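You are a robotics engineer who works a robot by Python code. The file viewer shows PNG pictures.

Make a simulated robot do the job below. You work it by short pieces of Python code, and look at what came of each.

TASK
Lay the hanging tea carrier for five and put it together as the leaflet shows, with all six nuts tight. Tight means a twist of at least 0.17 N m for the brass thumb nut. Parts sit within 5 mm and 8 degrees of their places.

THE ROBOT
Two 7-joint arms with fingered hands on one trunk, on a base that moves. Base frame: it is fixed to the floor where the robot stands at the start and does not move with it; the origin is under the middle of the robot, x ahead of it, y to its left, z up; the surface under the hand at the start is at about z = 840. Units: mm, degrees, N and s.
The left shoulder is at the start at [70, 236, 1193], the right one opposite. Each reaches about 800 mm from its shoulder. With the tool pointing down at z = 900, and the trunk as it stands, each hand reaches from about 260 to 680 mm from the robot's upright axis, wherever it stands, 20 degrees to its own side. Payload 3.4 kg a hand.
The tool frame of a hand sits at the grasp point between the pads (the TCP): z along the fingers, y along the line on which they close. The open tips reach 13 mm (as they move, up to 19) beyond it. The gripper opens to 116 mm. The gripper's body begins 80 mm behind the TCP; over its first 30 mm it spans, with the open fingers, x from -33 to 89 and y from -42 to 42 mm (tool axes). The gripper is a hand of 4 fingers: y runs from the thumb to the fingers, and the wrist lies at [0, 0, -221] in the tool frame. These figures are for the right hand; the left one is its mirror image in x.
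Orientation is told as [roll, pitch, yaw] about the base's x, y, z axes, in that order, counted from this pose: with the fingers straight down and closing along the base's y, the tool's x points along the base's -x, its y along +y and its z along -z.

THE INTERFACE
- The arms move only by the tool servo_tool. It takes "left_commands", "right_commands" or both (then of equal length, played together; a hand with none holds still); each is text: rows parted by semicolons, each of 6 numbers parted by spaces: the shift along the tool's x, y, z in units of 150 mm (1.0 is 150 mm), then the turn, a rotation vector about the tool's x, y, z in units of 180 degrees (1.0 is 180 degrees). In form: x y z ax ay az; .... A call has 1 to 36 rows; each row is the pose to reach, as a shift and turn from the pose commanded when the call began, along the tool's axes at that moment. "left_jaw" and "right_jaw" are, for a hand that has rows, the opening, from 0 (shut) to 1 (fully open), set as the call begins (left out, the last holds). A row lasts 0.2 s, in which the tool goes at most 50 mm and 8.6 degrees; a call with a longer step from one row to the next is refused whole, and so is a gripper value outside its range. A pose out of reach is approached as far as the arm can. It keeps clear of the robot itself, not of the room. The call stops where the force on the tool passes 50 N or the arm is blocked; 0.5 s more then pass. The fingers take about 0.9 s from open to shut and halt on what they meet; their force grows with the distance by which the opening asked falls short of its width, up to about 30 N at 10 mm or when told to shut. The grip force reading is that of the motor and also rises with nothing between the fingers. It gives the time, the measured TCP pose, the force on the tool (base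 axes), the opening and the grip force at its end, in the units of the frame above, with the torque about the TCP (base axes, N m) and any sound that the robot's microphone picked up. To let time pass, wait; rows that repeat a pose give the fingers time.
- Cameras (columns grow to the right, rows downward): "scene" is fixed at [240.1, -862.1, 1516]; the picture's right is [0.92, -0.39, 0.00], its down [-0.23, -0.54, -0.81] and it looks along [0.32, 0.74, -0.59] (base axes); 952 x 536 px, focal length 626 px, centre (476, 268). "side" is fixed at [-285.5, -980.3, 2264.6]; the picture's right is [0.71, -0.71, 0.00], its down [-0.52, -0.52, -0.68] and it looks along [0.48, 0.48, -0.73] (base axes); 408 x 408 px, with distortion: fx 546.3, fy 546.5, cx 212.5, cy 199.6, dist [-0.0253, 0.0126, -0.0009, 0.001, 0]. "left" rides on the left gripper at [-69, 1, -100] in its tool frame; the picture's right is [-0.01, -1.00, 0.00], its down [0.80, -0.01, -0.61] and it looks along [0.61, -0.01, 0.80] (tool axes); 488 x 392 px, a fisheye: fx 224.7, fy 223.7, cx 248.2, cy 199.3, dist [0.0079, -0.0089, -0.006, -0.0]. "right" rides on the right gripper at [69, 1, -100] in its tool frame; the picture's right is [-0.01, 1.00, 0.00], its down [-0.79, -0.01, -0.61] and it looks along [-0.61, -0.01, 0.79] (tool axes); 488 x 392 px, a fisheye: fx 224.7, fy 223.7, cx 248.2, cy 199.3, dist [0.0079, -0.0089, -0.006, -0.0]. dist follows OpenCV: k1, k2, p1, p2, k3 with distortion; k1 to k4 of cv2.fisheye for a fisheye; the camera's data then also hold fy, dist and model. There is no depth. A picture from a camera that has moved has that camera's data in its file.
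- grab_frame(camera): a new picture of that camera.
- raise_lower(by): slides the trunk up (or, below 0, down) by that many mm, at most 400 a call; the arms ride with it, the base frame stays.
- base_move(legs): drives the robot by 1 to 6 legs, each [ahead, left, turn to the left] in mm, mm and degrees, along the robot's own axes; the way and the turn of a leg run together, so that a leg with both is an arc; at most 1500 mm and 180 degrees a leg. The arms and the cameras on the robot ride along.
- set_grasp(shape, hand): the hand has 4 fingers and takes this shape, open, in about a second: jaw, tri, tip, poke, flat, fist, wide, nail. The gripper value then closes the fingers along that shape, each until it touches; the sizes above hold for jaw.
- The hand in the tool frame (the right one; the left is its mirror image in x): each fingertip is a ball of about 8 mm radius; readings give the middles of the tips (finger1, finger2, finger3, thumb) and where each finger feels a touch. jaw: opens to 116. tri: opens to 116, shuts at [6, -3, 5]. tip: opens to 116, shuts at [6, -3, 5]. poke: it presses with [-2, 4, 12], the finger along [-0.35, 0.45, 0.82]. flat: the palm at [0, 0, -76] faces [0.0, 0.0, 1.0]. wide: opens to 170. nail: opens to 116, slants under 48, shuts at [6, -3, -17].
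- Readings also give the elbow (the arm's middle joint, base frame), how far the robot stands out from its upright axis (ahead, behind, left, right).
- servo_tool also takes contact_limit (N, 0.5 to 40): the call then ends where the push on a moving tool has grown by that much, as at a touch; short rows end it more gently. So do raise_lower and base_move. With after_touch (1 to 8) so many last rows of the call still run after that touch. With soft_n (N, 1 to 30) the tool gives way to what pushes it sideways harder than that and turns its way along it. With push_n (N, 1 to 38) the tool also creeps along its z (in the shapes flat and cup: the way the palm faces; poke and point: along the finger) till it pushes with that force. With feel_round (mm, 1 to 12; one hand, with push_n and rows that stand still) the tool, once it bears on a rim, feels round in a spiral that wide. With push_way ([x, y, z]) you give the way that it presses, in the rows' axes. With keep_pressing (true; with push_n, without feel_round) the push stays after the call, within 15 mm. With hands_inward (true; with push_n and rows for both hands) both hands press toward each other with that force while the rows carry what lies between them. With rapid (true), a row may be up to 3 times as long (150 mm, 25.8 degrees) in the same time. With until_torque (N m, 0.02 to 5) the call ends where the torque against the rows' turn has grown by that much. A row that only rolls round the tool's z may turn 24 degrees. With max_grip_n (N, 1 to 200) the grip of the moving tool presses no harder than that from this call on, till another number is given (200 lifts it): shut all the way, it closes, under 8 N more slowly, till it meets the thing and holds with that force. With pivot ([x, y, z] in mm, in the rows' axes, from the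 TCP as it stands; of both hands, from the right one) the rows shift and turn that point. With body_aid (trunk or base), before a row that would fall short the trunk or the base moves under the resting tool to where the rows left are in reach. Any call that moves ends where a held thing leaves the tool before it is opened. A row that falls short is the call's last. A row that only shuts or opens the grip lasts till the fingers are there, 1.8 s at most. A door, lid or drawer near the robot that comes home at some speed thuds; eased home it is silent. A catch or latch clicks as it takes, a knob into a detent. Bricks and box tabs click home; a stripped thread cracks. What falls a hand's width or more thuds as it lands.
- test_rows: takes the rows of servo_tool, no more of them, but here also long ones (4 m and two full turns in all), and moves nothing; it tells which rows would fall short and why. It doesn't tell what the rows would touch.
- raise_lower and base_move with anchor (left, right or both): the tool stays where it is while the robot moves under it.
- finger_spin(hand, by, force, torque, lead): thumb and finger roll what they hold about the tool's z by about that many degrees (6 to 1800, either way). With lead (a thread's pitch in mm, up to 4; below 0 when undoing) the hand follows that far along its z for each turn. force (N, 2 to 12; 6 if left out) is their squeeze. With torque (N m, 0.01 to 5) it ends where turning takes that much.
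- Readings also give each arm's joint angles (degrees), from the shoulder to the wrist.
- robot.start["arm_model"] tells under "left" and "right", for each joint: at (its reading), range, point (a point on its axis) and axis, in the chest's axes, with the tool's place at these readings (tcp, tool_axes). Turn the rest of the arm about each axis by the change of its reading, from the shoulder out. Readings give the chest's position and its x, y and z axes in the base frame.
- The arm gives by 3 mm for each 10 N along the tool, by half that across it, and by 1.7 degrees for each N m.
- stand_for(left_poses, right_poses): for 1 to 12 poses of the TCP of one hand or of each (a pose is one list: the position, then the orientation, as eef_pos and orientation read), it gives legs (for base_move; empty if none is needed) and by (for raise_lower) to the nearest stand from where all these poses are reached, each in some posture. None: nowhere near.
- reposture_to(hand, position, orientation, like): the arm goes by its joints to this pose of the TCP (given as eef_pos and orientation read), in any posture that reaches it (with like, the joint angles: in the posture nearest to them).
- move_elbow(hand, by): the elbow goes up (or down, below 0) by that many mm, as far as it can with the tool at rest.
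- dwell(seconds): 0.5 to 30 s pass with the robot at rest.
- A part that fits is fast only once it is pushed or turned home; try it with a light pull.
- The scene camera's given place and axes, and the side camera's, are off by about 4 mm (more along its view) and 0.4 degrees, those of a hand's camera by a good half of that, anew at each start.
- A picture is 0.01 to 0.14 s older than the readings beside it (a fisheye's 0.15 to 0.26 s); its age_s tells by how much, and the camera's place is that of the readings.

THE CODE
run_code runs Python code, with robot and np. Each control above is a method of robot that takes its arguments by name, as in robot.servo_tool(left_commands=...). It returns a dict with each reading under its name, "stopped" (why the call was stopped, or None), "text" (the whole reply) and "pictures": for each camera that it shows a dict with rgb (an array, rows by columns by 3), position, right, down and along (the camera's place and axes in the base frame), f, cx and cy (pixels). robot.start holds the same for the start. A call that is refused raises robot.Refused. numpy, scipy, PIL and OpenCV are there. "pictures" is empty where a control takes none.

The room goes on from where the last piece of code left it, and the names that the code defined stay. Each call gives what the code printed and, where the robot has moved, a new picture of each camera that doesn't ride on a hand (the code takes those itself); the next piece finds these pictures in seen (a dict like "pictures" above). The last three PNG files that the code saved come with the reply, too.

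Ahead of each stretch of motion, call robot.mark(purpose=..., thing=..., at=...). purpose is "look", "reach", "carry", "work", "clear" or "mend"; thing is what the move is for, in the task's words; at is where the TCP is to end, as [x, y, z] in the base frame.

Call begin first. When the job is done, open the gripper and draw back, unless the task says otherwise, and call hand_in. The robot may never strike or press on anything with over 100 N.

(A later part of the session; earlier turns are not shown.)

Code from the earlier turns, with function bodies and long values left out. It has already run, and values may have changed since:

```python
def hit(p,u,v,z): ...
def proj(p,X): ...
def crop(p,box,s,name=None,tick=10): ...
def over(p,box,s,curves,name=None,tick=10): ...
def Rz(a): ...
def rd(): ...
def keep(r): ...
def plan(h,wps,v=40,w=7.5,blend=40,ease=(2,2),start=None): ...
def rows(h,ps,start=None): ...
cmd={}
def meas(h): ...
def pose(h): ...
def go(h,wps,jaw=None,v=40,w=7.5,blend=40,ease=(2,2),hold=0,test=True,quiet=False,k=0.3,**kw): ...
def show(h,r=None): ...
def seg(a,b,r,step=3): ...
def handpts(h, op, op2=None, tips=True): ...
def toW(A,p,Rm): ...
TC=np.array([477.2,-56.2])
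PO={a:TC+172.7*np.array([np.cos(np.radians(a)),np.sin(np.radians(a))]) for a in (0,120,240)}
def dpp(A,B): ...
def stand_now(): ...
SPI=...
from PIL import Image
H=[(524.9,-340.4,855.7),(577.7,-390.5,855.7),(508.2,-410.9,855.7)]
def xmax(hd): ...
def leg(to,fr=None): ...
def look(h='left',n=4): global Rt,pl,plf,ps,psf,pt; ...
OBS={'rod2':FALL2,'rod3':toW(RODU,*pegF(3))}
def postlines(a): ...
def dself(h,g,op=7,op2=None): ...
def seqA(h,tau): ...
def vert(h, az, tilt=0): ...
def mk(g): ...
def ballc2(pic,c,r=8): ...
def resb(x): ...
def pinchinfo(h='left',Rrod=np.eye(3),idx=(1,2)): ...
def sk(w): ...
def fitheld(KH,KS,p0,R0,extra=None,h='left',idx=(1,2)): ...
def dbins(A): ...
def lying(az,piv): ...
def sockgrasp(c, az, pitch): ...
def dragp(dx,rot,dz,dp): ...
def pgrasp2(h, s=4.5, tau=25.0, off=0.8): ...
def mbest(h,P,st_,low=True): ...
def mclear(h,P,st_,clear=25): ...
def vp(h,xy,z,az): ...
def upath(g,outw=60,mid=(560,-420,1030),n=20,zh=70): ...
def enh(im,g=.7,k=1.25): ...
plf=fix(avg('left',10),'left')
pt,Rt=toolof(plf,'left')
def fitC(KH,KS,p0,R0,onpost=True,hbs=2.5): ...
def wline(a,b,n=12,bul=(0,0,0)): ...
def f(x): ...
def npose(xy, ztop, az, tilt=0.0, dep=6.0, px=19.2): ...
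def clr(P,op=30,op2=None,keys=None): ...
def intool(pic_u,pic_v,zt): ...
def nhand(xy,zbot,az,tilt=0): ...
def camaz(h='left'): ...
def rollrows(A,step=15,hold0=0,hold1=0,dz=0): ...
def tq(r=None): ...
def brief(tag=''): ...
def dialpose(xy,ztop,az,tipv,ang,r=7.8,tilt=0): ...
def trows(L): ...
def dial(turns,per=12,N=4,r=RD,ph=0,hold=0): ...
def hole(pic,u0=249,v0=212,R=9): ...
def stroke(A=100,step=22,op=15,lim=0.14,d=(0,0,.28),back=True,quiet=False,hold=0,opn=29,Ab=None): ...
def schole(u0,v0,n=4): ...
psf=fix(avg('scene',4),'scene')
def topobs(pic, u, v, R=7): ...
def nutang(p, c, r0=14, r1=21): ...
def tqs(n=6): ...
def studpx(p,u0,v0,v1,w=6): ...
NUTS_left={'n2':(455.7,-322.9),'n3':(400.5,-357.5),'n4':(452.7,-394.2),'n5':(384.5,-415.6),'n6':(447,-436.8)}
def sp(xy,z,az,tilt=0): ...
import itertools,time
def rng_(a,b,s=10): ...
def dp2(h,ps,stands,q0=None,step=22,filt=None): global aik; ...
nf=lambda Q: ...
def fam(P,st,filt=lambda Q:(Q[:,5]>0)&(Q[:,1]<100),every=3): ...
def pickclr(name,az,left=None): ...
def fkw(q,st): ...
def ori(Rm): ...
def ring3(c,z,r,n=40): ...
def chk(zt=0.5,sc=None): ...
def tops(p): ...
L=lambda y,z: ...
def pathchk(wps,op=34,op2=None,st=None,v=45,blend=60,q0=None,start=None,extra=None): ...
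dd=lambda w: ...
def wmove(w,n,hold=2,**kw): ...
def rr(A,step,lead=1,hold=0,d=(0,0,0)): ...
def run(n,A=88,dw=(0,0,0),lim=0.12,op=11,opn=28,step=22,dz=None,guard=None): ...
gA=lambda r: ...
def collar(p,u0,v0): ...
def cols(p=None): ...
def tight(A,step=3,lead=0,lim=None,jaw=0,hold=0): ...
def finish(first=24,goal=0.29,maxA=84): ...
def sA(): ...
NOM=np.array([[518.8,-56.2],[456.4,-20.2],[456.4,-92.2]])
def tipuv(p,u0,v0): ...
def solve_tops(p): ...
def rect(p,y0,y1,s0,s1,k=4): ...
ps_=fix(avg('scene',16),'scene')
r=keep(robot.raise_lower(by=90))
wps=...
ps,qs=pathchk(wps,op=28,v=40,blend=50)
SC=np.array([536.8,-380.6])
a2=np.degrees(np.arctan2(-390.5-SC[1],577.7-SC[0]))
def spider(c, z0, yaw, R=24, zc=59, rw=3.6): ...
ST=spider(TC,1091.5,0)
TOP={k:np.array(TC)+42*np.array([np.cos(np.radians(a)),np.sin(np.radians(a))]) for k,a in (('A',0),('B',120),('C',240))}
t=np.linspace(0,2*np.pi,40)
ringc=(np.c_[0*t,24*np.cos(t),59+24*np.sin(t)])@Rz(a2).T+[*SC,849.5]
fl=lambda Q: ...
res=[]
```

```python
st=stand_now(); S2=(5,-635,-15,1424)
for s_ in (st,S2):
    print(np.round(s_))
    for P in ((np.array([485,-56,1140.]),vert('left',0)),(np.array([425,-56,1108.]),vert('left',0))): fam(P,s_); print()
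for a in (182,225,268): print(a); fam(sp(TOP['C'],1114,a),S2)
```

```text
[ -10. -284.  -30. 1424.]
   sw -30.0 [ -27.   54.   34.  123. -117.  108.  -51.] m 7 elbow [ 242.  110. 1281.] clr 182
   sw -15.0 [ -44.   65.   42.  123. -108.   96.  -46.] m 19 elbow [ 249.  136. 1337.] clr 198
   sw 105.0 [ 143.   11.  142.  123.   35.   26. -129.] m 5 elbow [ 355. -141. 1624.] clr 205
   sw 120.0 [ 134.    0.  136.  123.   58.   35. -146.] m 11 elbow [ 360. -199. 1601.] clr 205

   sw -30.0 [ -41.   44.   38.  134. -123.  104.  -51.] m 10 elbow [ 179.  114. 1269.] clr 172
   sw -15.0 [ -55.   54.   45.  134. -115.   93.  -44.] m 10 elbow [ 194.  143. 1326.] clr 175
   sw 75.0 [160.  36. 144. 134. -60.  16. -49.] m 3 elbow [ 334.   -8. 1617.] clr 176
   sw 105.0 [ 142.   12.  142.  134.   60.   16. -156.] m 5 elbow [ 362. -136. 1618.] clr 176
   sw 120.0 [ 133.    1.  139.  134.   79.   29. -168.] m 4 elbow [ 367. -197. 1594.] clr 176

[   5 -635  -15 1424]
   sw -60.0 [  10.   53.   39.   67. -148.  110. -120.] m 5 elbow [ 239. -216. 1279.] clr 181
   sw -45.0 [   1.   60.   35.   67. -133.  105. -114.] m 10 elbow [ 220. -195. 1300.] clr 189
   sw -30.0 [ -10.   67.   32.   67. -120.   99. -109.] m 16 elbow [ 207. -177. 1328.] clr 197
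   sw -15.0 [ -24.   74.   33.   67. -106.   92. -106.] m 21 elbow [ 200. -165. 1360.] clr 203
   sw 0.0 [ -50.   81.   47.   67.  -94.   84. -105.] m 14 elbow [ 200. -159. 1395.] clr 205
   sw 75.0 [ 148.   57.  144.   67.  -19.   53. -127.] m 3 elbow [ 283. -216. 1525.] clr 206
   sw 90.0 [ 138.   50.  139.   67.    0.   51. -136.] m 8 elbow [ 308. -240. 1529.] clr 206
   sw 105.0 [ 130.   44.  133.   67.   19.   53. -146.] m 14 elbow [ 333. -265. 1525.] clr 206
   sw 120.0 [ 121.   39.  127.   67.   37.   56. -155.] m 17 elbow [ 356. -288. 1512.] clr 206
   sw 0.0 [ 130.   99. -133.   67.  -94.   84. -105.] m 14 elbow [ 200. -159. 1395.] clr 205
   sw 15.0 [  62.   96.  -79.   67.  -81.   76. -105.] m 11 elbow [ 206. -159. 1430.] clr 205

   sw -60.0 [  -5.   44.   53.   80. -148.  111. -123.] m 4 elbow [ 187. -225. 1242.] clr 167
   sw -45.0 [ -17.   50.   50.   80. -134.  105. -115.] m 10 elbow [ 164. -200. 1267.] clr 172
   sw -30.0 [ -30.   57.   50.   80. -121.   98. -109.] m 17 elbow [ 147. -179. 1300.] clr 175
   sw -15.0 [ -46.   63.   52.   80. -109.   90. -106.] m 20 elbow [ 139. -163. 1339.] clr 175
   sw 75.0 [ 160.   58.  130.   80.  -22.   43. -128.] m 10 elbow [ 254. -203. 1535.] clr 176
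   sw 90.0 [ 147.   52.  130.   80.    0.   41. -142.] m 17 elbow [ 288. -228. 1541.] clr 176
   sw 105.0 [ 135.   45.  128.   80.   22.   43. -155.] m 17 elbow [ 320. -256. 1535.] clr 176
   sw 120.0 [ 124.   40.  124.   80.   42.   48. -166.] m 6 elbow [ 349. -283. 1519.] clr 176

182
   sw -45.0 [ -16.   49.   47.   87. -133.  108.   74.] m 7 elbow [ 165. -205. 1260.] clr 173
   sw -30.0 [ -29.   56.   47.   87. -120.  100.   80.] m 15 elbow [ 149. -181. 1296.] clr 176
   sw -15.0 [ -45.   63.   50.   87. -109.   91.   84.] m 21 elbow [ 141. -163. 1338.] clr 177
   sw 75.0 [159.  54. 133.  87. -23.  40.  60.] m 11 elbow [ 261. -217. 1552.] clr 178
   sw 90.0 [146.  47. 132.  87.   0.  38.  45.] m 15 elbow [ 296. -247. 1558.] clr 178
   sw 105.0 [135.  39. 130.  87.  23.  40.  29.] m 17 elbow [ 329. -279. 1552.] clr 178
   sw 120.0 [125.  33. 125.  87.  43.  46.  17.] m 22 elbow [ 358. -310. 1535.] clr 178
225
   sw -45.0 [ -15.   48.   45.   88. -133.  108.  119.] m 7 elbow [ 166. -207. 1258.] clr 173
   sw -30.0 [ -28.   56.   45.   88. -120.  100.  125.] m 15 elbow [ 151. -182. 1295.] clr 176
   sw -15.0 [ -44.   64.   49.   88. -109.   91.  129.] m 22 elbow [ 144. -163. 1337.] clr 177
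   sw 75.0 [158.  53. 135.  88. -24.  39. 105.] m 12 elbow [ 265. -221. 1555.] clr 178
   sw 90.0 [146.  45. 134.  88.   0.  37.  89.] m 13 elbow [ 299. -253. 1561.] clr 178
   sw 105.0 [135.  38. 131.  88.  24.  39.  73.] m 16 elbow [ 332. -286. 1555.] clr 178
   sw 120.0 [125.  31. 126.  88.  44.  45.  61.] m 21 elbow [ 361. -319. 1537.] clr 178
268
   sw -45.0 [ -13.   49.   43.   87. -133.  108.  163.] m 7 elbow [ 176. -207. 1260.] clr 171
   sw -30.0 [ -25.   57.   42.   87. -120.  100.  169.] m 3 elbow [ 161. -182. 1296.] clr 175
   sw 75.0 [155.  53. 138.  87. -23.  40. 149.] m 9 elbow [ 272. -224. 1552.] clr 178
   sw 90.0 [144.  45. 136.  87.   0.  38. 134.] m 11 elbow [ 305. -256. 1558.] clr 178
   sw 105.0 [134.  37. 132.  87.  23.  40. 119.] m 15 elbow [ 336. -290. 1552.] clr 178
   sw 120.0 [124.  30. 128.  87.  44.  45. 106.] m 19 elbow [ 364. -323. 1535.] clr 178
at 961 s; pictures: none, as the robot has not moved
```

```python
robot.mark(purpose='reach',thing='tops of the rods',at=[425,-56,1108])
r=keep(robot.move_elbow(hand='left',by=-70)); cmd.clear(); show('left'); print(r['left_elbow'])
wps=[(np.array([655,-56,1090.]),vert('left',0,2)),(np.array([570,-56,1152.]),vert('left',0)),(np.array([482,-56,1142.]),vert('left',0))]
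ps,qs=pathchk(wps,op=28,v=40,blend=50)
go('left',wps,v=40,blend=50,hold=2)
look('left',6); print(pt,rd()['left_elbow'])
over(plf,(154,60,344,260),5,[np.array([[*c,1091.5],[*c,1112]]) for c in NOM]+[ring3(c,1091.5,8) for c in NOM],'a.png',tick=20)
```

```text
t 962.7  | pos [668.8, -57.7, 983.7] ori [0.0, -3.9, -1.2] F [0.9, -0.1, -0.2] T [0.02, 0.0, -0.03] w 27.5 grip 0.0 q [  34.   57.  -42.   57. -113.   70.  -70.]
[369.1, 20.6, 1302.1]
10 rows {'leaf': 62, 'glass': 87, 'bins': 381, 'table': 138, 'spider': 276, 'rod3': 25, 'rod1': 20, 'rod2': 21, 'nutB': 273, 'nutC': 273, 'nutA': 89} arm 95 err 0.0 margin 8 [ 29. 111. -52. 123. -85.  63. -42.]
every row is in reach
left fingertips at the last pose, as now bent (base frame): [[500.0, -33.0, 1137.0], [462.0, -33.0, 1137.0], [462.0, -77.0, 1137.0], [500.0, -77.0, 1138.0]]
t 965.1  | pos [479.1, -56.2, 1141.6] ori [-0.2, -0.3, -0.1] F [-0.8, -0.3, 0.6] T [0.03, -0.02, -0.03] w 27.8 grip 0.0 q [ 25. 114. -50. 124. -84.  59. -42.]
      left_mean force: [-0.6, 0.04, 0.43]
[ 479.77088994  -55.49998896 1141.60465029] [281.2, 121.2, 1513.5]
at 965 s; pictures: scene, side, a.png
```

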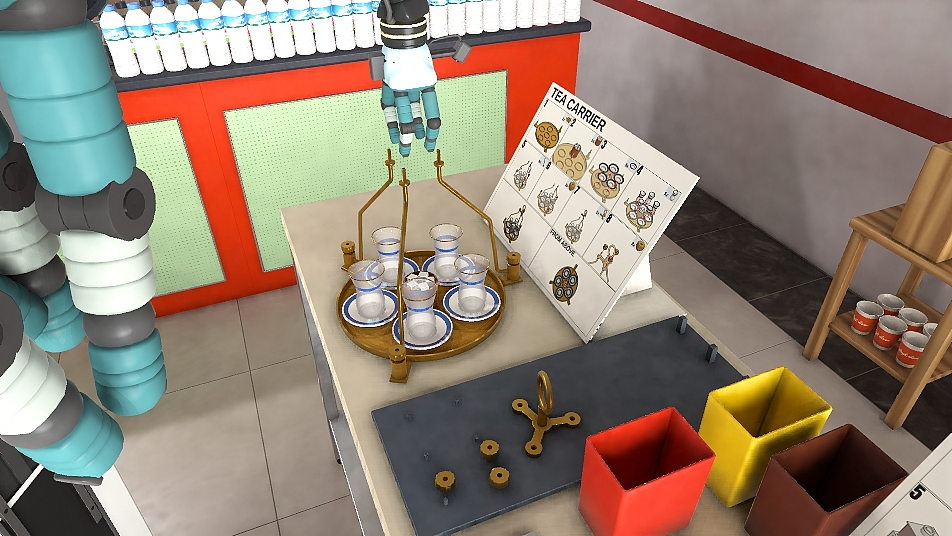

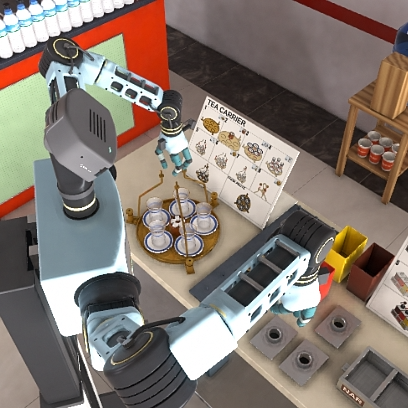

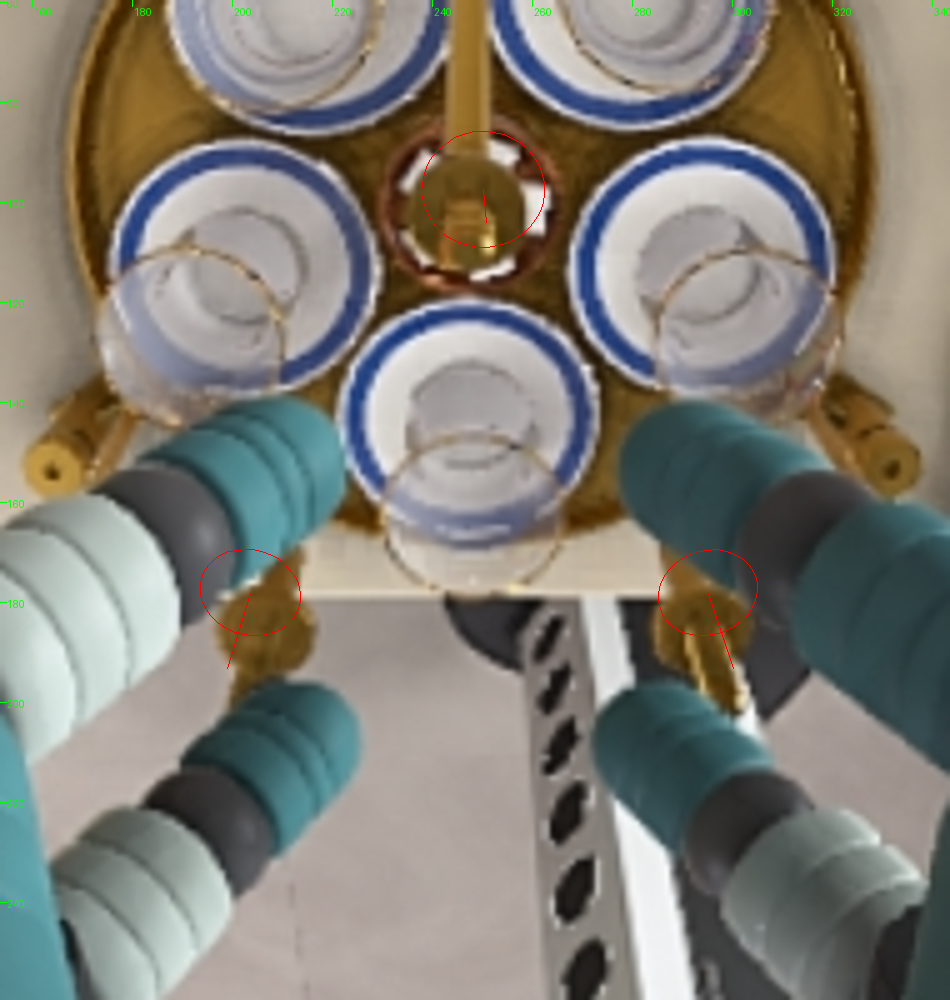

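```python
hp=[(246.8,100.6),(206.6,185.6),(294.0,184.6)]; sp_=[(438.4,163.0),(389.4,162.1),(403.9,182.3)]
for z in (1088,1090,1092):
    Q_=np.array([hit(plf,*a,z)[:2] for a in hp]); print(z,Q_.round(1).tolist(),[round(np.linalg.norm(Q_[i]-Q_[(i+1)%3]),1) for i in range(3)],Q_.mean(0).round(1), (proj(psf,np.c_[Q_,[z]*3])-sp_).round(1).tolist())
Q_=np.array([hit(plf,*a,1090)[:2] for a in hp])
im=Image.new('RGB',(1440,560))
for i,a in enumerate(hp):
    u,v=int(a[0]),int(a[1]); im.paste(over(plf,(u-17,v-15,u+17,v+25),14,[ring3(Q_[i],1091.5,7.7),ring3(Q_[i],1088.5,7.7),ring3(Q_[i],1112,2.8)]),(480*i,0))
im.save('a.png')
```

```text
1088 [[515.9, -54.0], [447.1, -21.2], [448.1, -92.9]] [np.float64(76.2), np.float64(71.7), np.float64(78.2)] [470.4 -56. ] [[-2.1, 3.0], [-3.7, 3.1], [-3.3, 3.8]]
1090 [[516.3, -54.0], [448.4, -21.7], [449.4, -92.4]] [np.float64(75.2), np.float64(70.7), np.float64(77.1)] [471.4 -56. ] [[-1.9, 1.7], [-2.9, 1.8], [-2.6, 2.3]]
1092 [[516.7, -54.0], [449.7, -22.1], [450.7, -91.9]] [np.float64(74.2), np.float64(69.8), np.float64(76.1)] [472.4 -56. ] [[-1.7, 0.4], [-2.1, 0.6], [-1.9, 0.7]]
at 965 s; pictures: a.png
```

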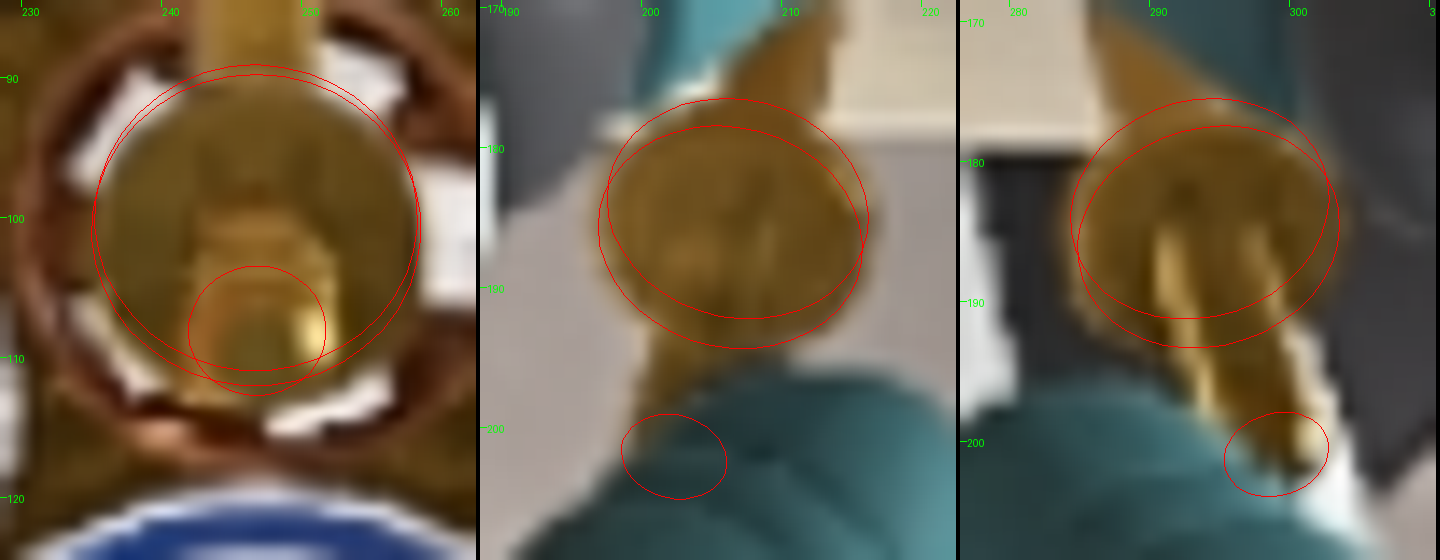

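```python
R_=vert('left',0)
wps=[(np.array([422,-66,1140.]),R_),(np.array([415,-67.5,1111.]),R_)]
OBSx=OBS.copy()
ps=plan('left',wps,v=25,blend=12); print(robot.test_rows(left_commands=rows('left',ps))['text'][:200])
go('left',wps,v=25,blend=12,hold=2)
look('left',2); print(pt,tops(psf))
im=Image.new('RGB',(1500,750)); im.paste(over(plf,(174,70,324,220),5,[np.array([[*c,1092.5],[*c,1114]]) for c in ((450,-22.2),(451,-91.8))],tick=20),(0,0)); im.paste(crop(psf,(355,130,430,205),10),(750,0)); im.save('a.png')
```

```text
every row is in reach
left fingertips at the last pose, as now bent (base frame): [[434.0, -45.0, 1106.0], [396.0, -45.0, 1106.0], [396.0, -89.0, 1106.0], [434.0, -89.0, 1107.0]]
t 967.8  | pos [415.4, -66.7, 1110.8] ori [0.0, 0.2, -0.2] F [-0.1, 0.4, 0.0] T [0.01, 0.02, 0.0] w 27.8 grip 0.0 q [ 22. 117. -56. 136. -94.  50. -31.]
      left_mean force: [0.09, -0.1, -0.16]
[ 416.45255862  -66.70494452 1109.93023511] [437.94, 391.41, 403.52]
at 968 s; pictures: scene, side, a.png
```

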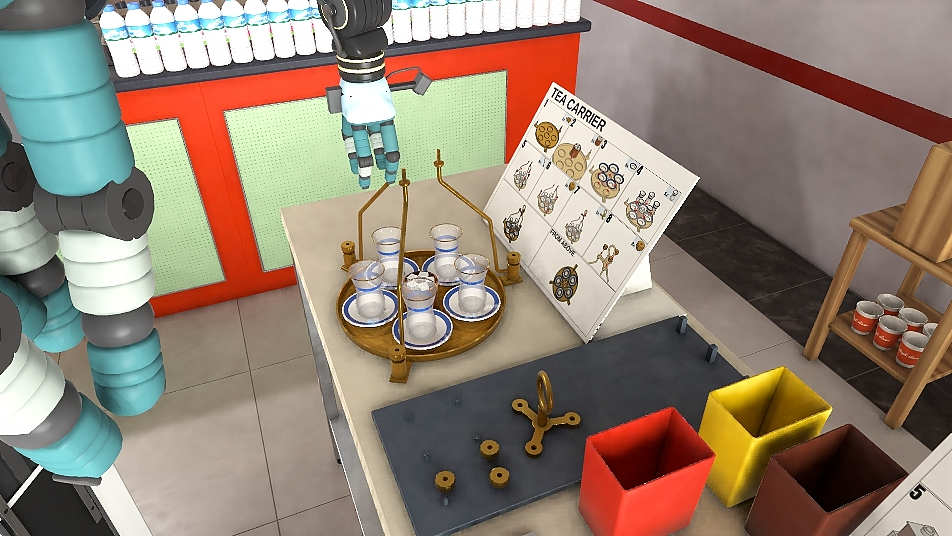

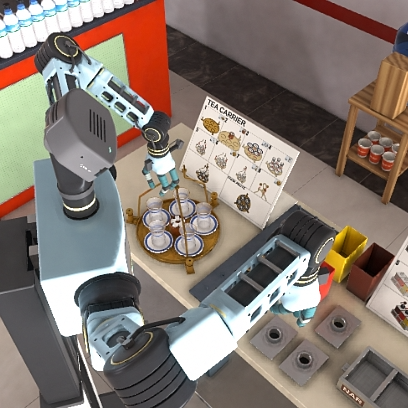

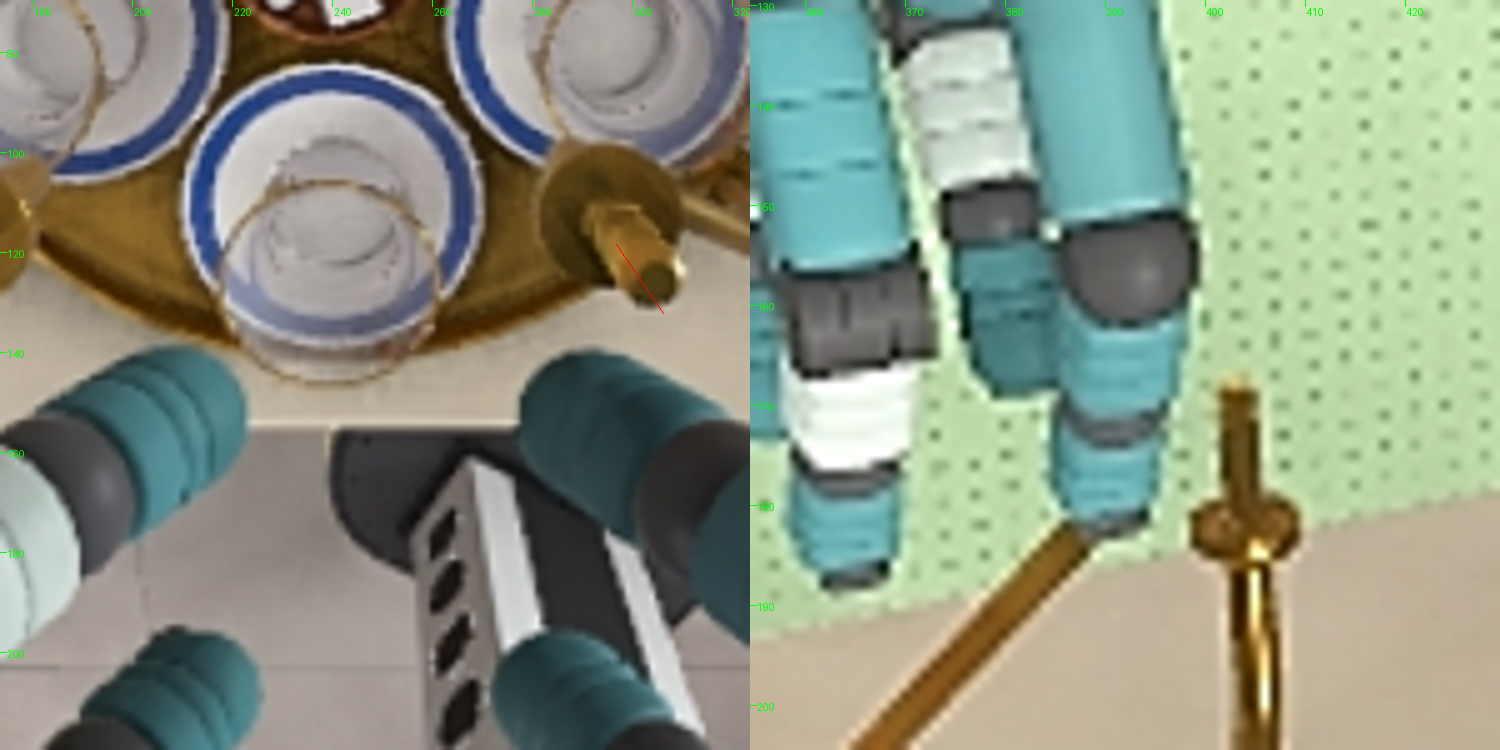

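```python
print(hit(plf,305.2,126.2,1114), hit(plf,294.8,112.8,1094))
robot.mark(purpose='work',thing='top of the near rod',at=[428,-70,1111])
p,Rm=pose('left')
go('left',[(p+[6.5,0,0],Rm),(p+[12.3,-2.5,0],Rm)],v=2.2,blend=1,ease=(0,1),hold=4)
look('left',1); print(pt,tops(psf),rd()['left_touch'] if 'left_touch' in rd() else None)
im=Image.new('RGB',(1500,750)); im.paste(crop(plf,(174,70,324,220),5,tick=20),(0,0)); im.paste(crop(psf,(355,130,430,205),10),(750,0)); im.save('a.png')
```

```text
[ 453.83781031  -90.96872183 1114.        ] [ 454.45479537  -90.07236431 1094.        ]
t 970.2  | pos [428.3, -69.3, 1110.9] ori [0.0, 0.1, -0.2] F [-1.2, -0.4, 0.4] T [-0.02, -0.02, -0.05] w 25.3 grip 0.0 q [ 22. 115. -55. 134. -93.  52. -32.]
      left_mean force: [-2.51, -0.06, -0.31] / left_touch: [-, -, -, [-25.0, -25.0, 0.9]]
[ 427.7023954   -69.09399107 1110.39575541] [437.97, 391.55, 405.58] [None, None, None, [-25.0, -25.0, 0.9]]
at 970 s; pictures: scene, side, a.png
```

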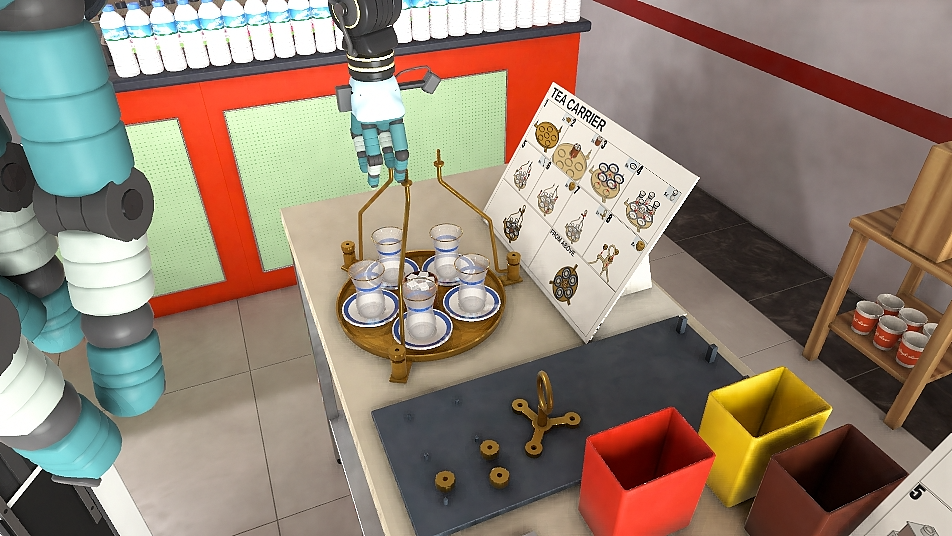

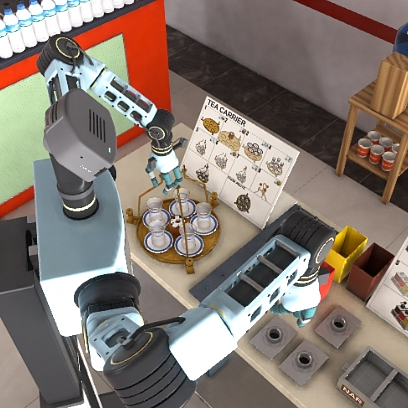

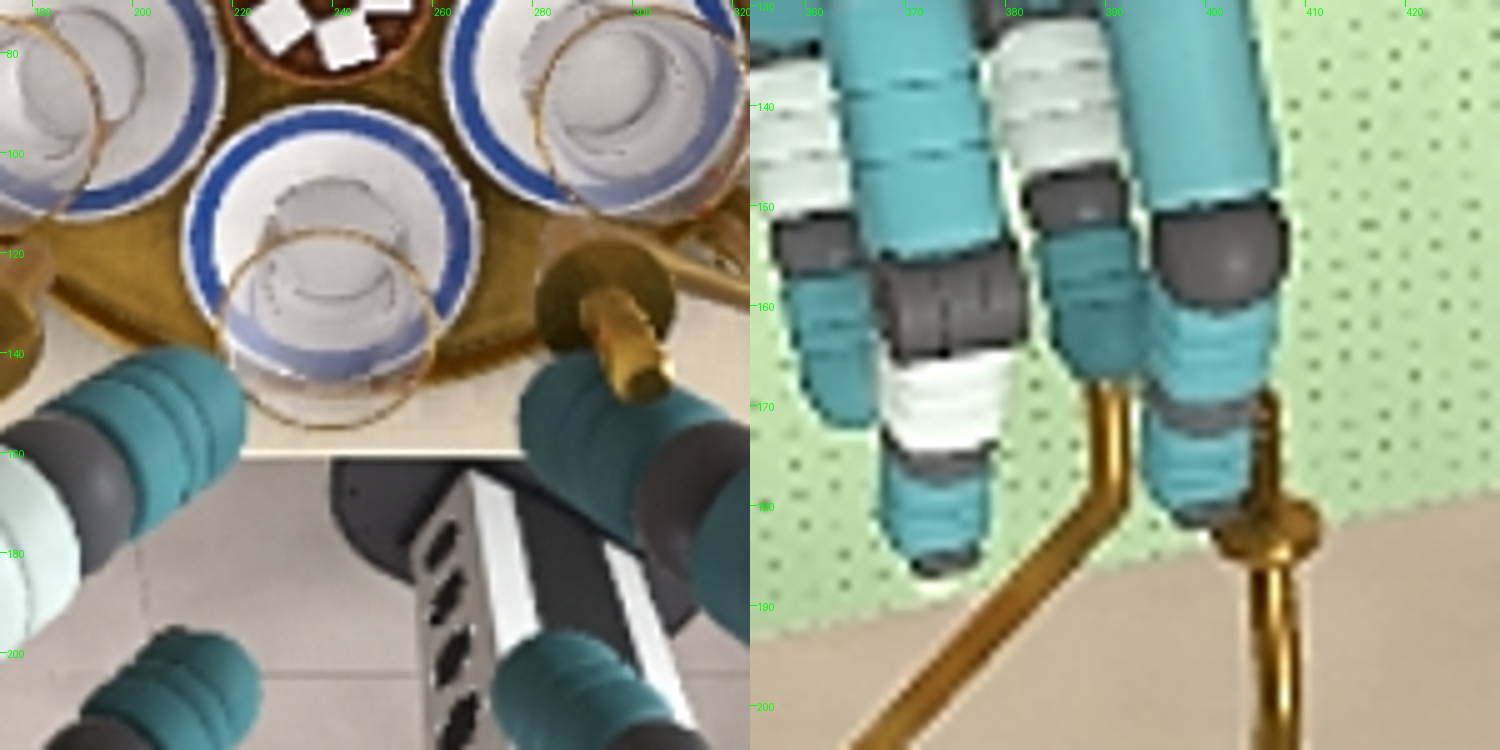

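```python
def rodC(p):
    a=p['rgb'].astype(float); w=a[181:185,408:420]; m=np.clip((w[...,0]-w[...,1])+17,0,35)/35; return round(407.5+m.sum(1).max(),2)
print(rodC(ps_),rodC(psf))
wmove([2.0,-1.0,0],2,hold=8)
look('left',2); print(rodC(psf),pt)
im=Image.new('RGB',(1500,750)); im.paste(crop(plf,(174,70,324,220),5,tick=20),(0,0)); im.paste(crop(psf,(355,130,430,205),10),(750,0)); im.save('a.png')
```

```text
418.39 419.1
move t 972.3 az -0.2 z 1110.2 F [-1.84, 0.11, -0.09] tq -0.028 w 25.9 N 0.1  []
419.3 [ 430.06582194  -69.37620798 1109.98244951]
at 972 s; pictures: scene, side, a.png
```

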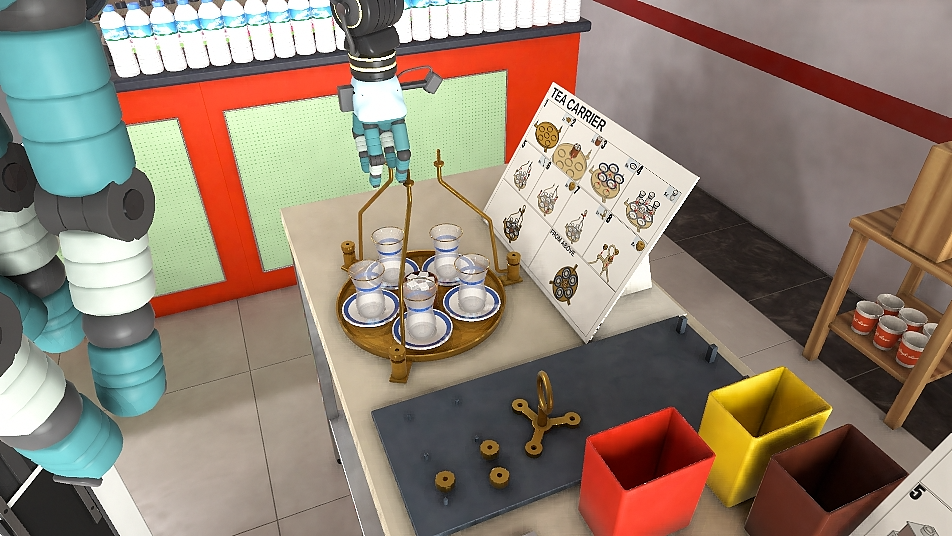

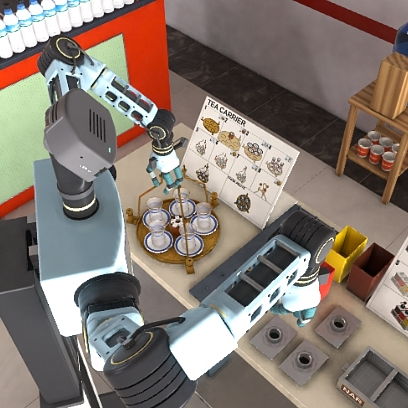

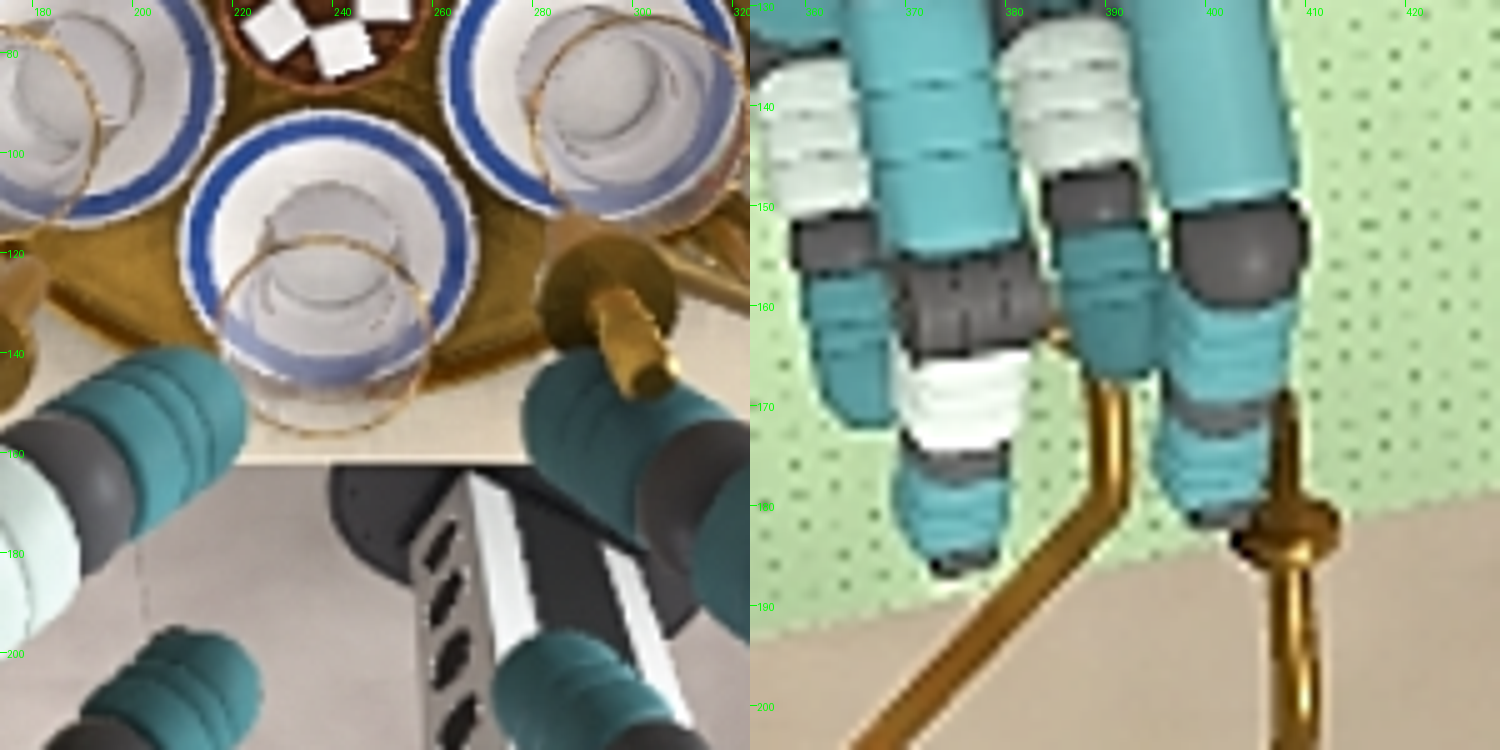

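```python
robot.mark(purpose='clear',thing='top of the near rod',at=[440,-110,1160])
p,Rm=meas('left')
go('left',[(p+[-6,0,10],Rm),(p+[-3,-5,35],Rm),(np.array([440,-105,1165.]),vert('left',10))],v=25,blend=15,hold=2)
look('left',4)
def solve_tops(p,init=((438,150),(389,148),(407,168))):
    ob=np.array([tipuv(p,*a) for a in init]); print(ob.tolist())
    from scipy.optimize import least_squares
    tv=np.array([[0,1.],[-.866,-.5],[.866,-.5]])
    def f(x):
        P_=NOM+tv*x[:3,None]; a=proj(p,np.c_[P_,np.full(3,1102.)])[:,0]-0.03; b=proj(p,np.c_[P_,np.full(3,1110.)])[:,1]-2.99
        return np.r_[a-ob[:,0],b-ob[:,1]]
    s=least_squares(f,np.zeros(3)); print('tangential',s.x.round(1),'res',s.fun.round(2))
solve_tops(psf)
im=Image.new('RGB',(1500,750)); im.paste(crop(plf,(70,0,320,250),3,tick=20),(0,0)); im.paste(crop(psf,(375,130,450,205),10),(750,0)); im.save('a.png')
```

```text
t 973.9  | pos [440.0, -104.2, 1166.4] ori [0.2, 0.0, 10.3] F [-0.2, 0.5, -0.3] T [-0.03, 0.02, 0.0] w 27.9 grip 0.1 q [ 24. 114. -42. 135. -85.  64. -19.]
      left_mean force: [0.12, -0.26, 0.38]
Traceback (most recent call last):
  File "code295", line 13, in <module>
    solve_tops(psf)
    ~~~~~~~~~~^^^^^
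  File "code295", line 6, in solve_tops
    ob=np.array([tipuv(p,*a) for a in init]); print(ob.tolist())
                 ~~~~~^^^^^^
  File "code284", line 5, in tipuv
    u=studpx(p,u0,v0+3,v0+9,7); ui=int(round(u)); prof=m[v0-6:v0+8,ui-4:ui+5].sum(1); full=prof[-4:].mean(); v=v0+8-0.5-np.clip(prof/full,0,1).sum()
                                       ~~~~~^^^
ValueError: cannot convert float NaN to integer
at 974 s; pictures: scene, side
```

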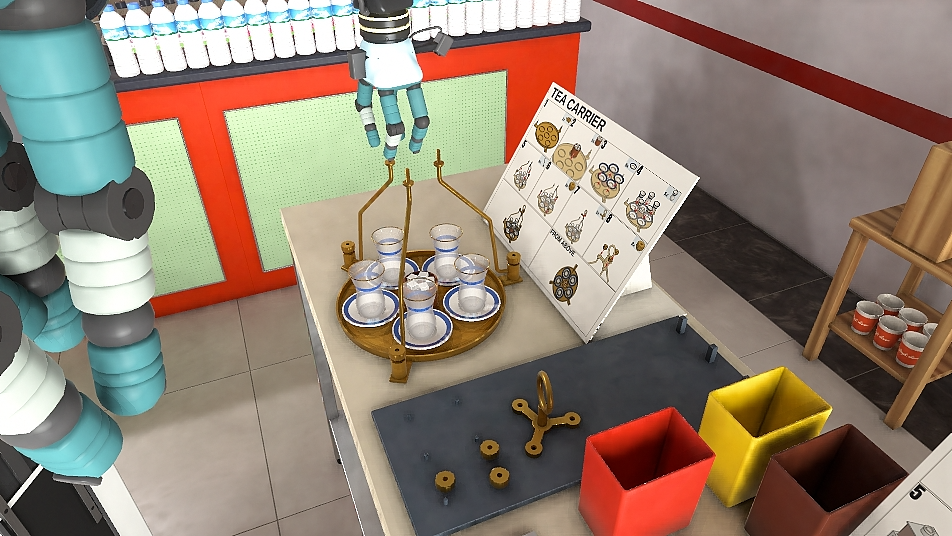

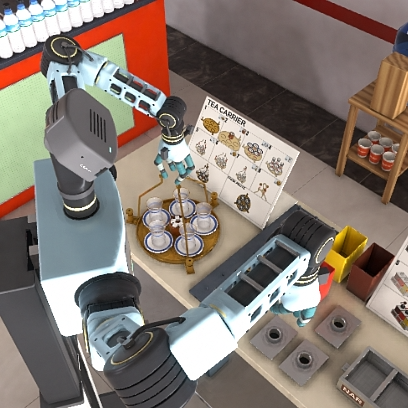

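```python
print(tipuv(psf,438,150),tipuv(psf,407,168))
G=[(519.6,-54),(452.8,-22.2),(458.5,-94.5)]
im=Image.new('RGB',(1500,750)); im.paste(over(plf,(110,0,360,250),3,[ring3(g,1094,8) for g in G],tick=20),(0,0)); im.paste(crop(psf,(375,130,450,205),10),(750,0)); im.save('a.png')
q_=proj(plf,np.c_[G,[1093]*3]); print(q_)
im=Image.new('RGB',(1440,560))
for i,a in enumerate(q_):
    u,v=int(a[0]),int(a[1]); im.paste(over(plf,(u-17,v-15,u+17,v+25),14,[ring3(G[i],1094,7.7),ring3(G[i],1114,2)]),(480*i,0))
im.save('b.png')
```

```text
(437.84, np.float64(149.23)) (407.14, np.float64(167.83))
[[200.97512166  30.92827903]
 [152.63074709 111.37884968]
 [242.13005154 115.64055106]]
at 974 s; pictures: a.png, b.png
```

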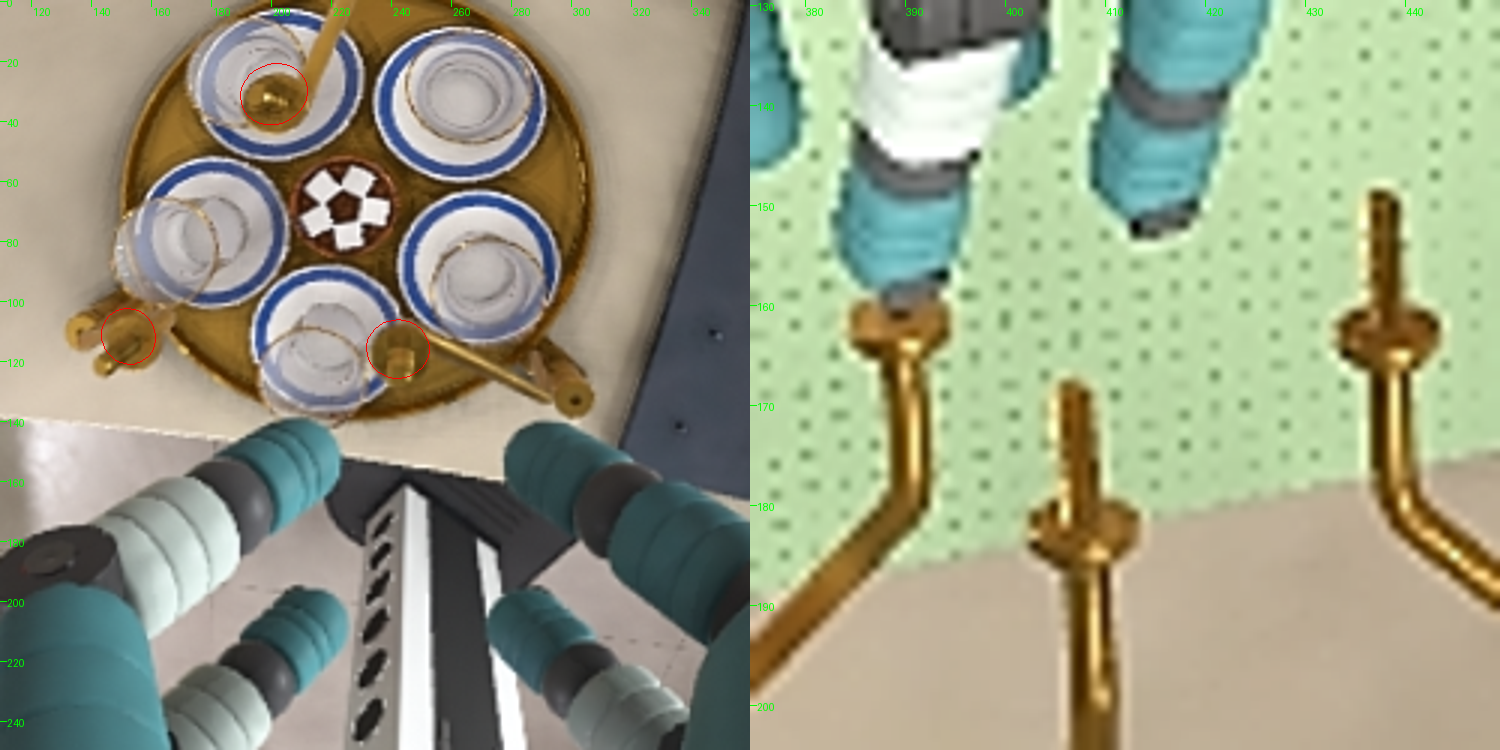

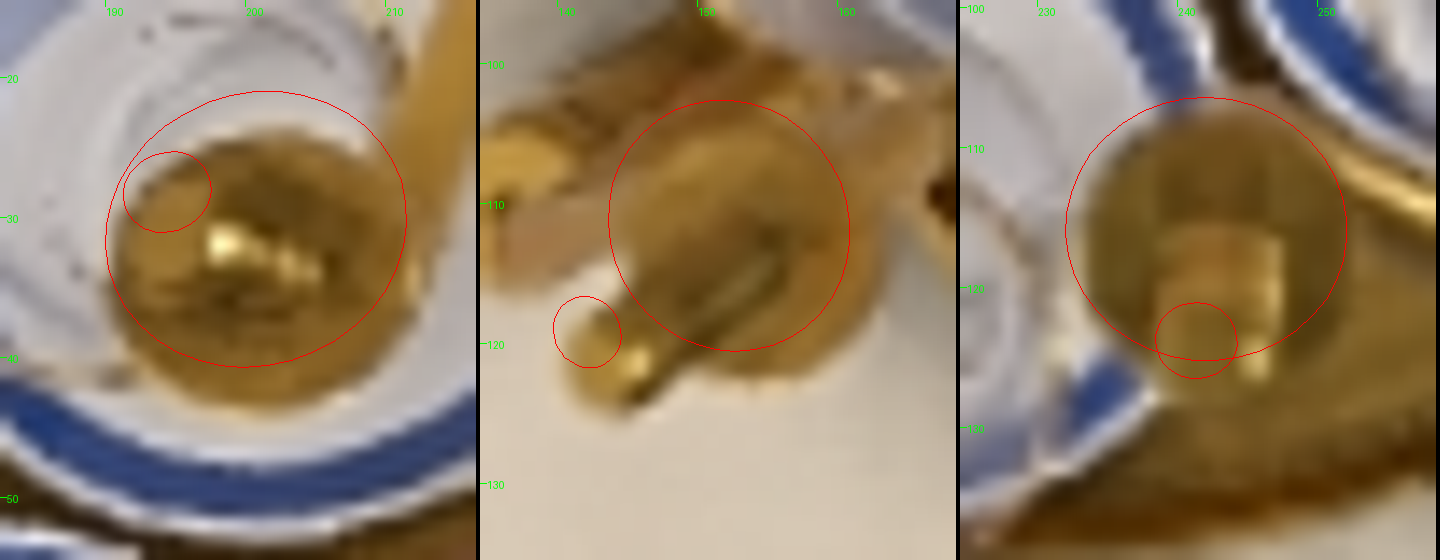

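```python
for z in (1112,1114,1116):
    Q_=np.array([hit(plf,*a,z)[:2] for a in ((194.3,31.8),(143.9,121.9),(242.7,125.3))]); print(z,Q_.round(1).tolist(),[round(np.linalg.norm(Q_[i]-Q_[(i+1)%3]),1) for i in range(3)],Q_.mean(0).round(1))
Q_=np.array([hit(plf,*a,1114)[:2] for a in ((194.3,31.8),(143.9,121.9),(242.7,125.3))]); d_=[np.linalg.norm(Q_[i]-Q_[(i+1)%3]) for i in range(3)]
if max(d_)-min(d_)<2.6:
    robot.mark(purpose='reach',thing='spider with the ring',at=[*SC,914])
    r=keep(robot.base_move(legs=[leg(S2[:3])])); cmd.clear(); print(r['stopped'],r['robot x, y, heading']); show('left')
    look('left',4); solve_tops(psf)
    wps=[(np.array([470,-375,1110.]),vert('left',55)),(np.array([*SC,995.]),vert('left',76.4))]
    ps,qs=pathchk(wps,op=34)
```

```text
1112 [[517.3, -53.8], [450.1, -22.7], [456.9, -95.7]] [np.float64(74.0), np.float64(73.2), np.float64(73.4)] [474.8 -57.4]
1114 [[517.1, -54.3], [450.8, -23.6], [457.6, -95.6]] [np.float64(73.1), np.float64(72.3), np.float64(72.4)] [475.2 -57.8]
1116 [[517.0, -54.8], [451.6, -24.5], [458.3, -95.5]] [np.float64(72.1), np.float64(71.3), np.float64(71.5)] [475.6 -58.3]
None [7.4, -641.8, -15.3]
t 977.0  | pos [392.6, -350.3, 1164.9] ori [0.2, 0.0, 25.1] F [0.3, -0.4, 0.2] T [0.0, -0.03, -0.02] w 27.9 grip 0.1 q [ 25. 114. -42. 135. -85.  64. -19.]
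[[437.98, 143.57], [386.7, 141.72], [411.63, 161.59]]
tangential [13.6  1.8  8.5] res [-2.92  3.09 -0.35  2.49  6.06  6.61]
9 rows {'leaf': 193, 'glass': 199, 'bins': 87, 'table': 138, 'spider': 48, 'rod3': 224, 'rod1': 272, 'rod2': 191, 'nutB': 449, 'nutC': 203, 'nutA': 314} arm 215 err 0.0 margin 5 [  27.   59.  -44.   87. -117.   78.   21.]
every row is in reach
left fingertips at the last pose, as now bent (base frame): [[521.0, -358.0, 991.0], [512.0, -394.0, 991.0], [554.0, -405.0, 991.0], [563.0, -369.0, 992.0]]
at 977 s; pictures: scene, side
```

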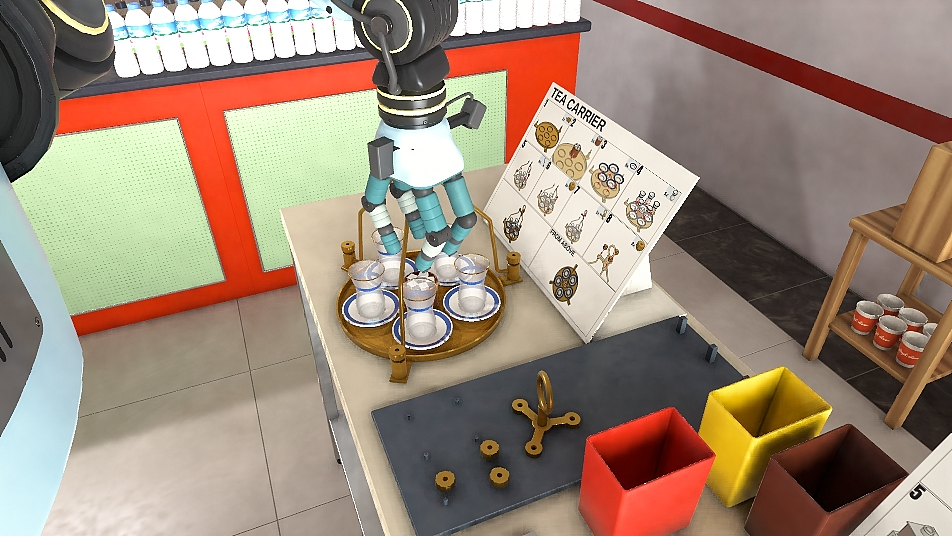

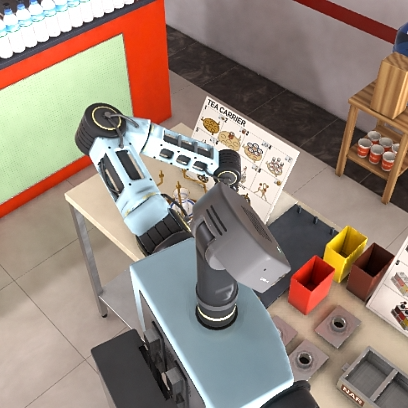

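```python
STUD=Q_.copy()
go('left',wps,v=40,blend=40,jaw=34,hold=2)
look('left',4); print(pt,rd()['left_elbow'])
def ringpts(c,zc,yaw,R): 
    t=np.linspace(0,2*np.pi,60); return (np.c_[0*t,R*np.cos(t),R*np.sin(t)])@Rz(yaw).T+[c[0],c[1],zc]
Hs=[(524.9,-340.4),(577.7,-390.5),(508.2,-410.9)]
over(plf,(174,70,324,230),6,[ringpts(SC,914,a2,24)]+[ring3(h,856,3.8) for h in Hs],'a.png',tick=20)
over(psf,(500,330,590,465),7,[ringpts(SC,914,a2,24)]+[ring3(h,856,3.8) for h in Hs],'b.png')
```

```text
t 979.8  | pos [536.6, -381.3, 993.9] ori [0.0, -0.1, 76.2] F [-0.4, -0.3, -0.1] T [0.01, 0.0, 0.02] w 33.9 grip 0.0 q [  25.   58.  -40.   88. -119.   79.   20.]
      left_mean force: [0.39, 0.03, -0.41]
[ 537.85724554 -381.66127149  993.8354865 ] [276.4, -238.3, 1286.9]
at 980 s; pictures: scene, side, a.png, b.png
```

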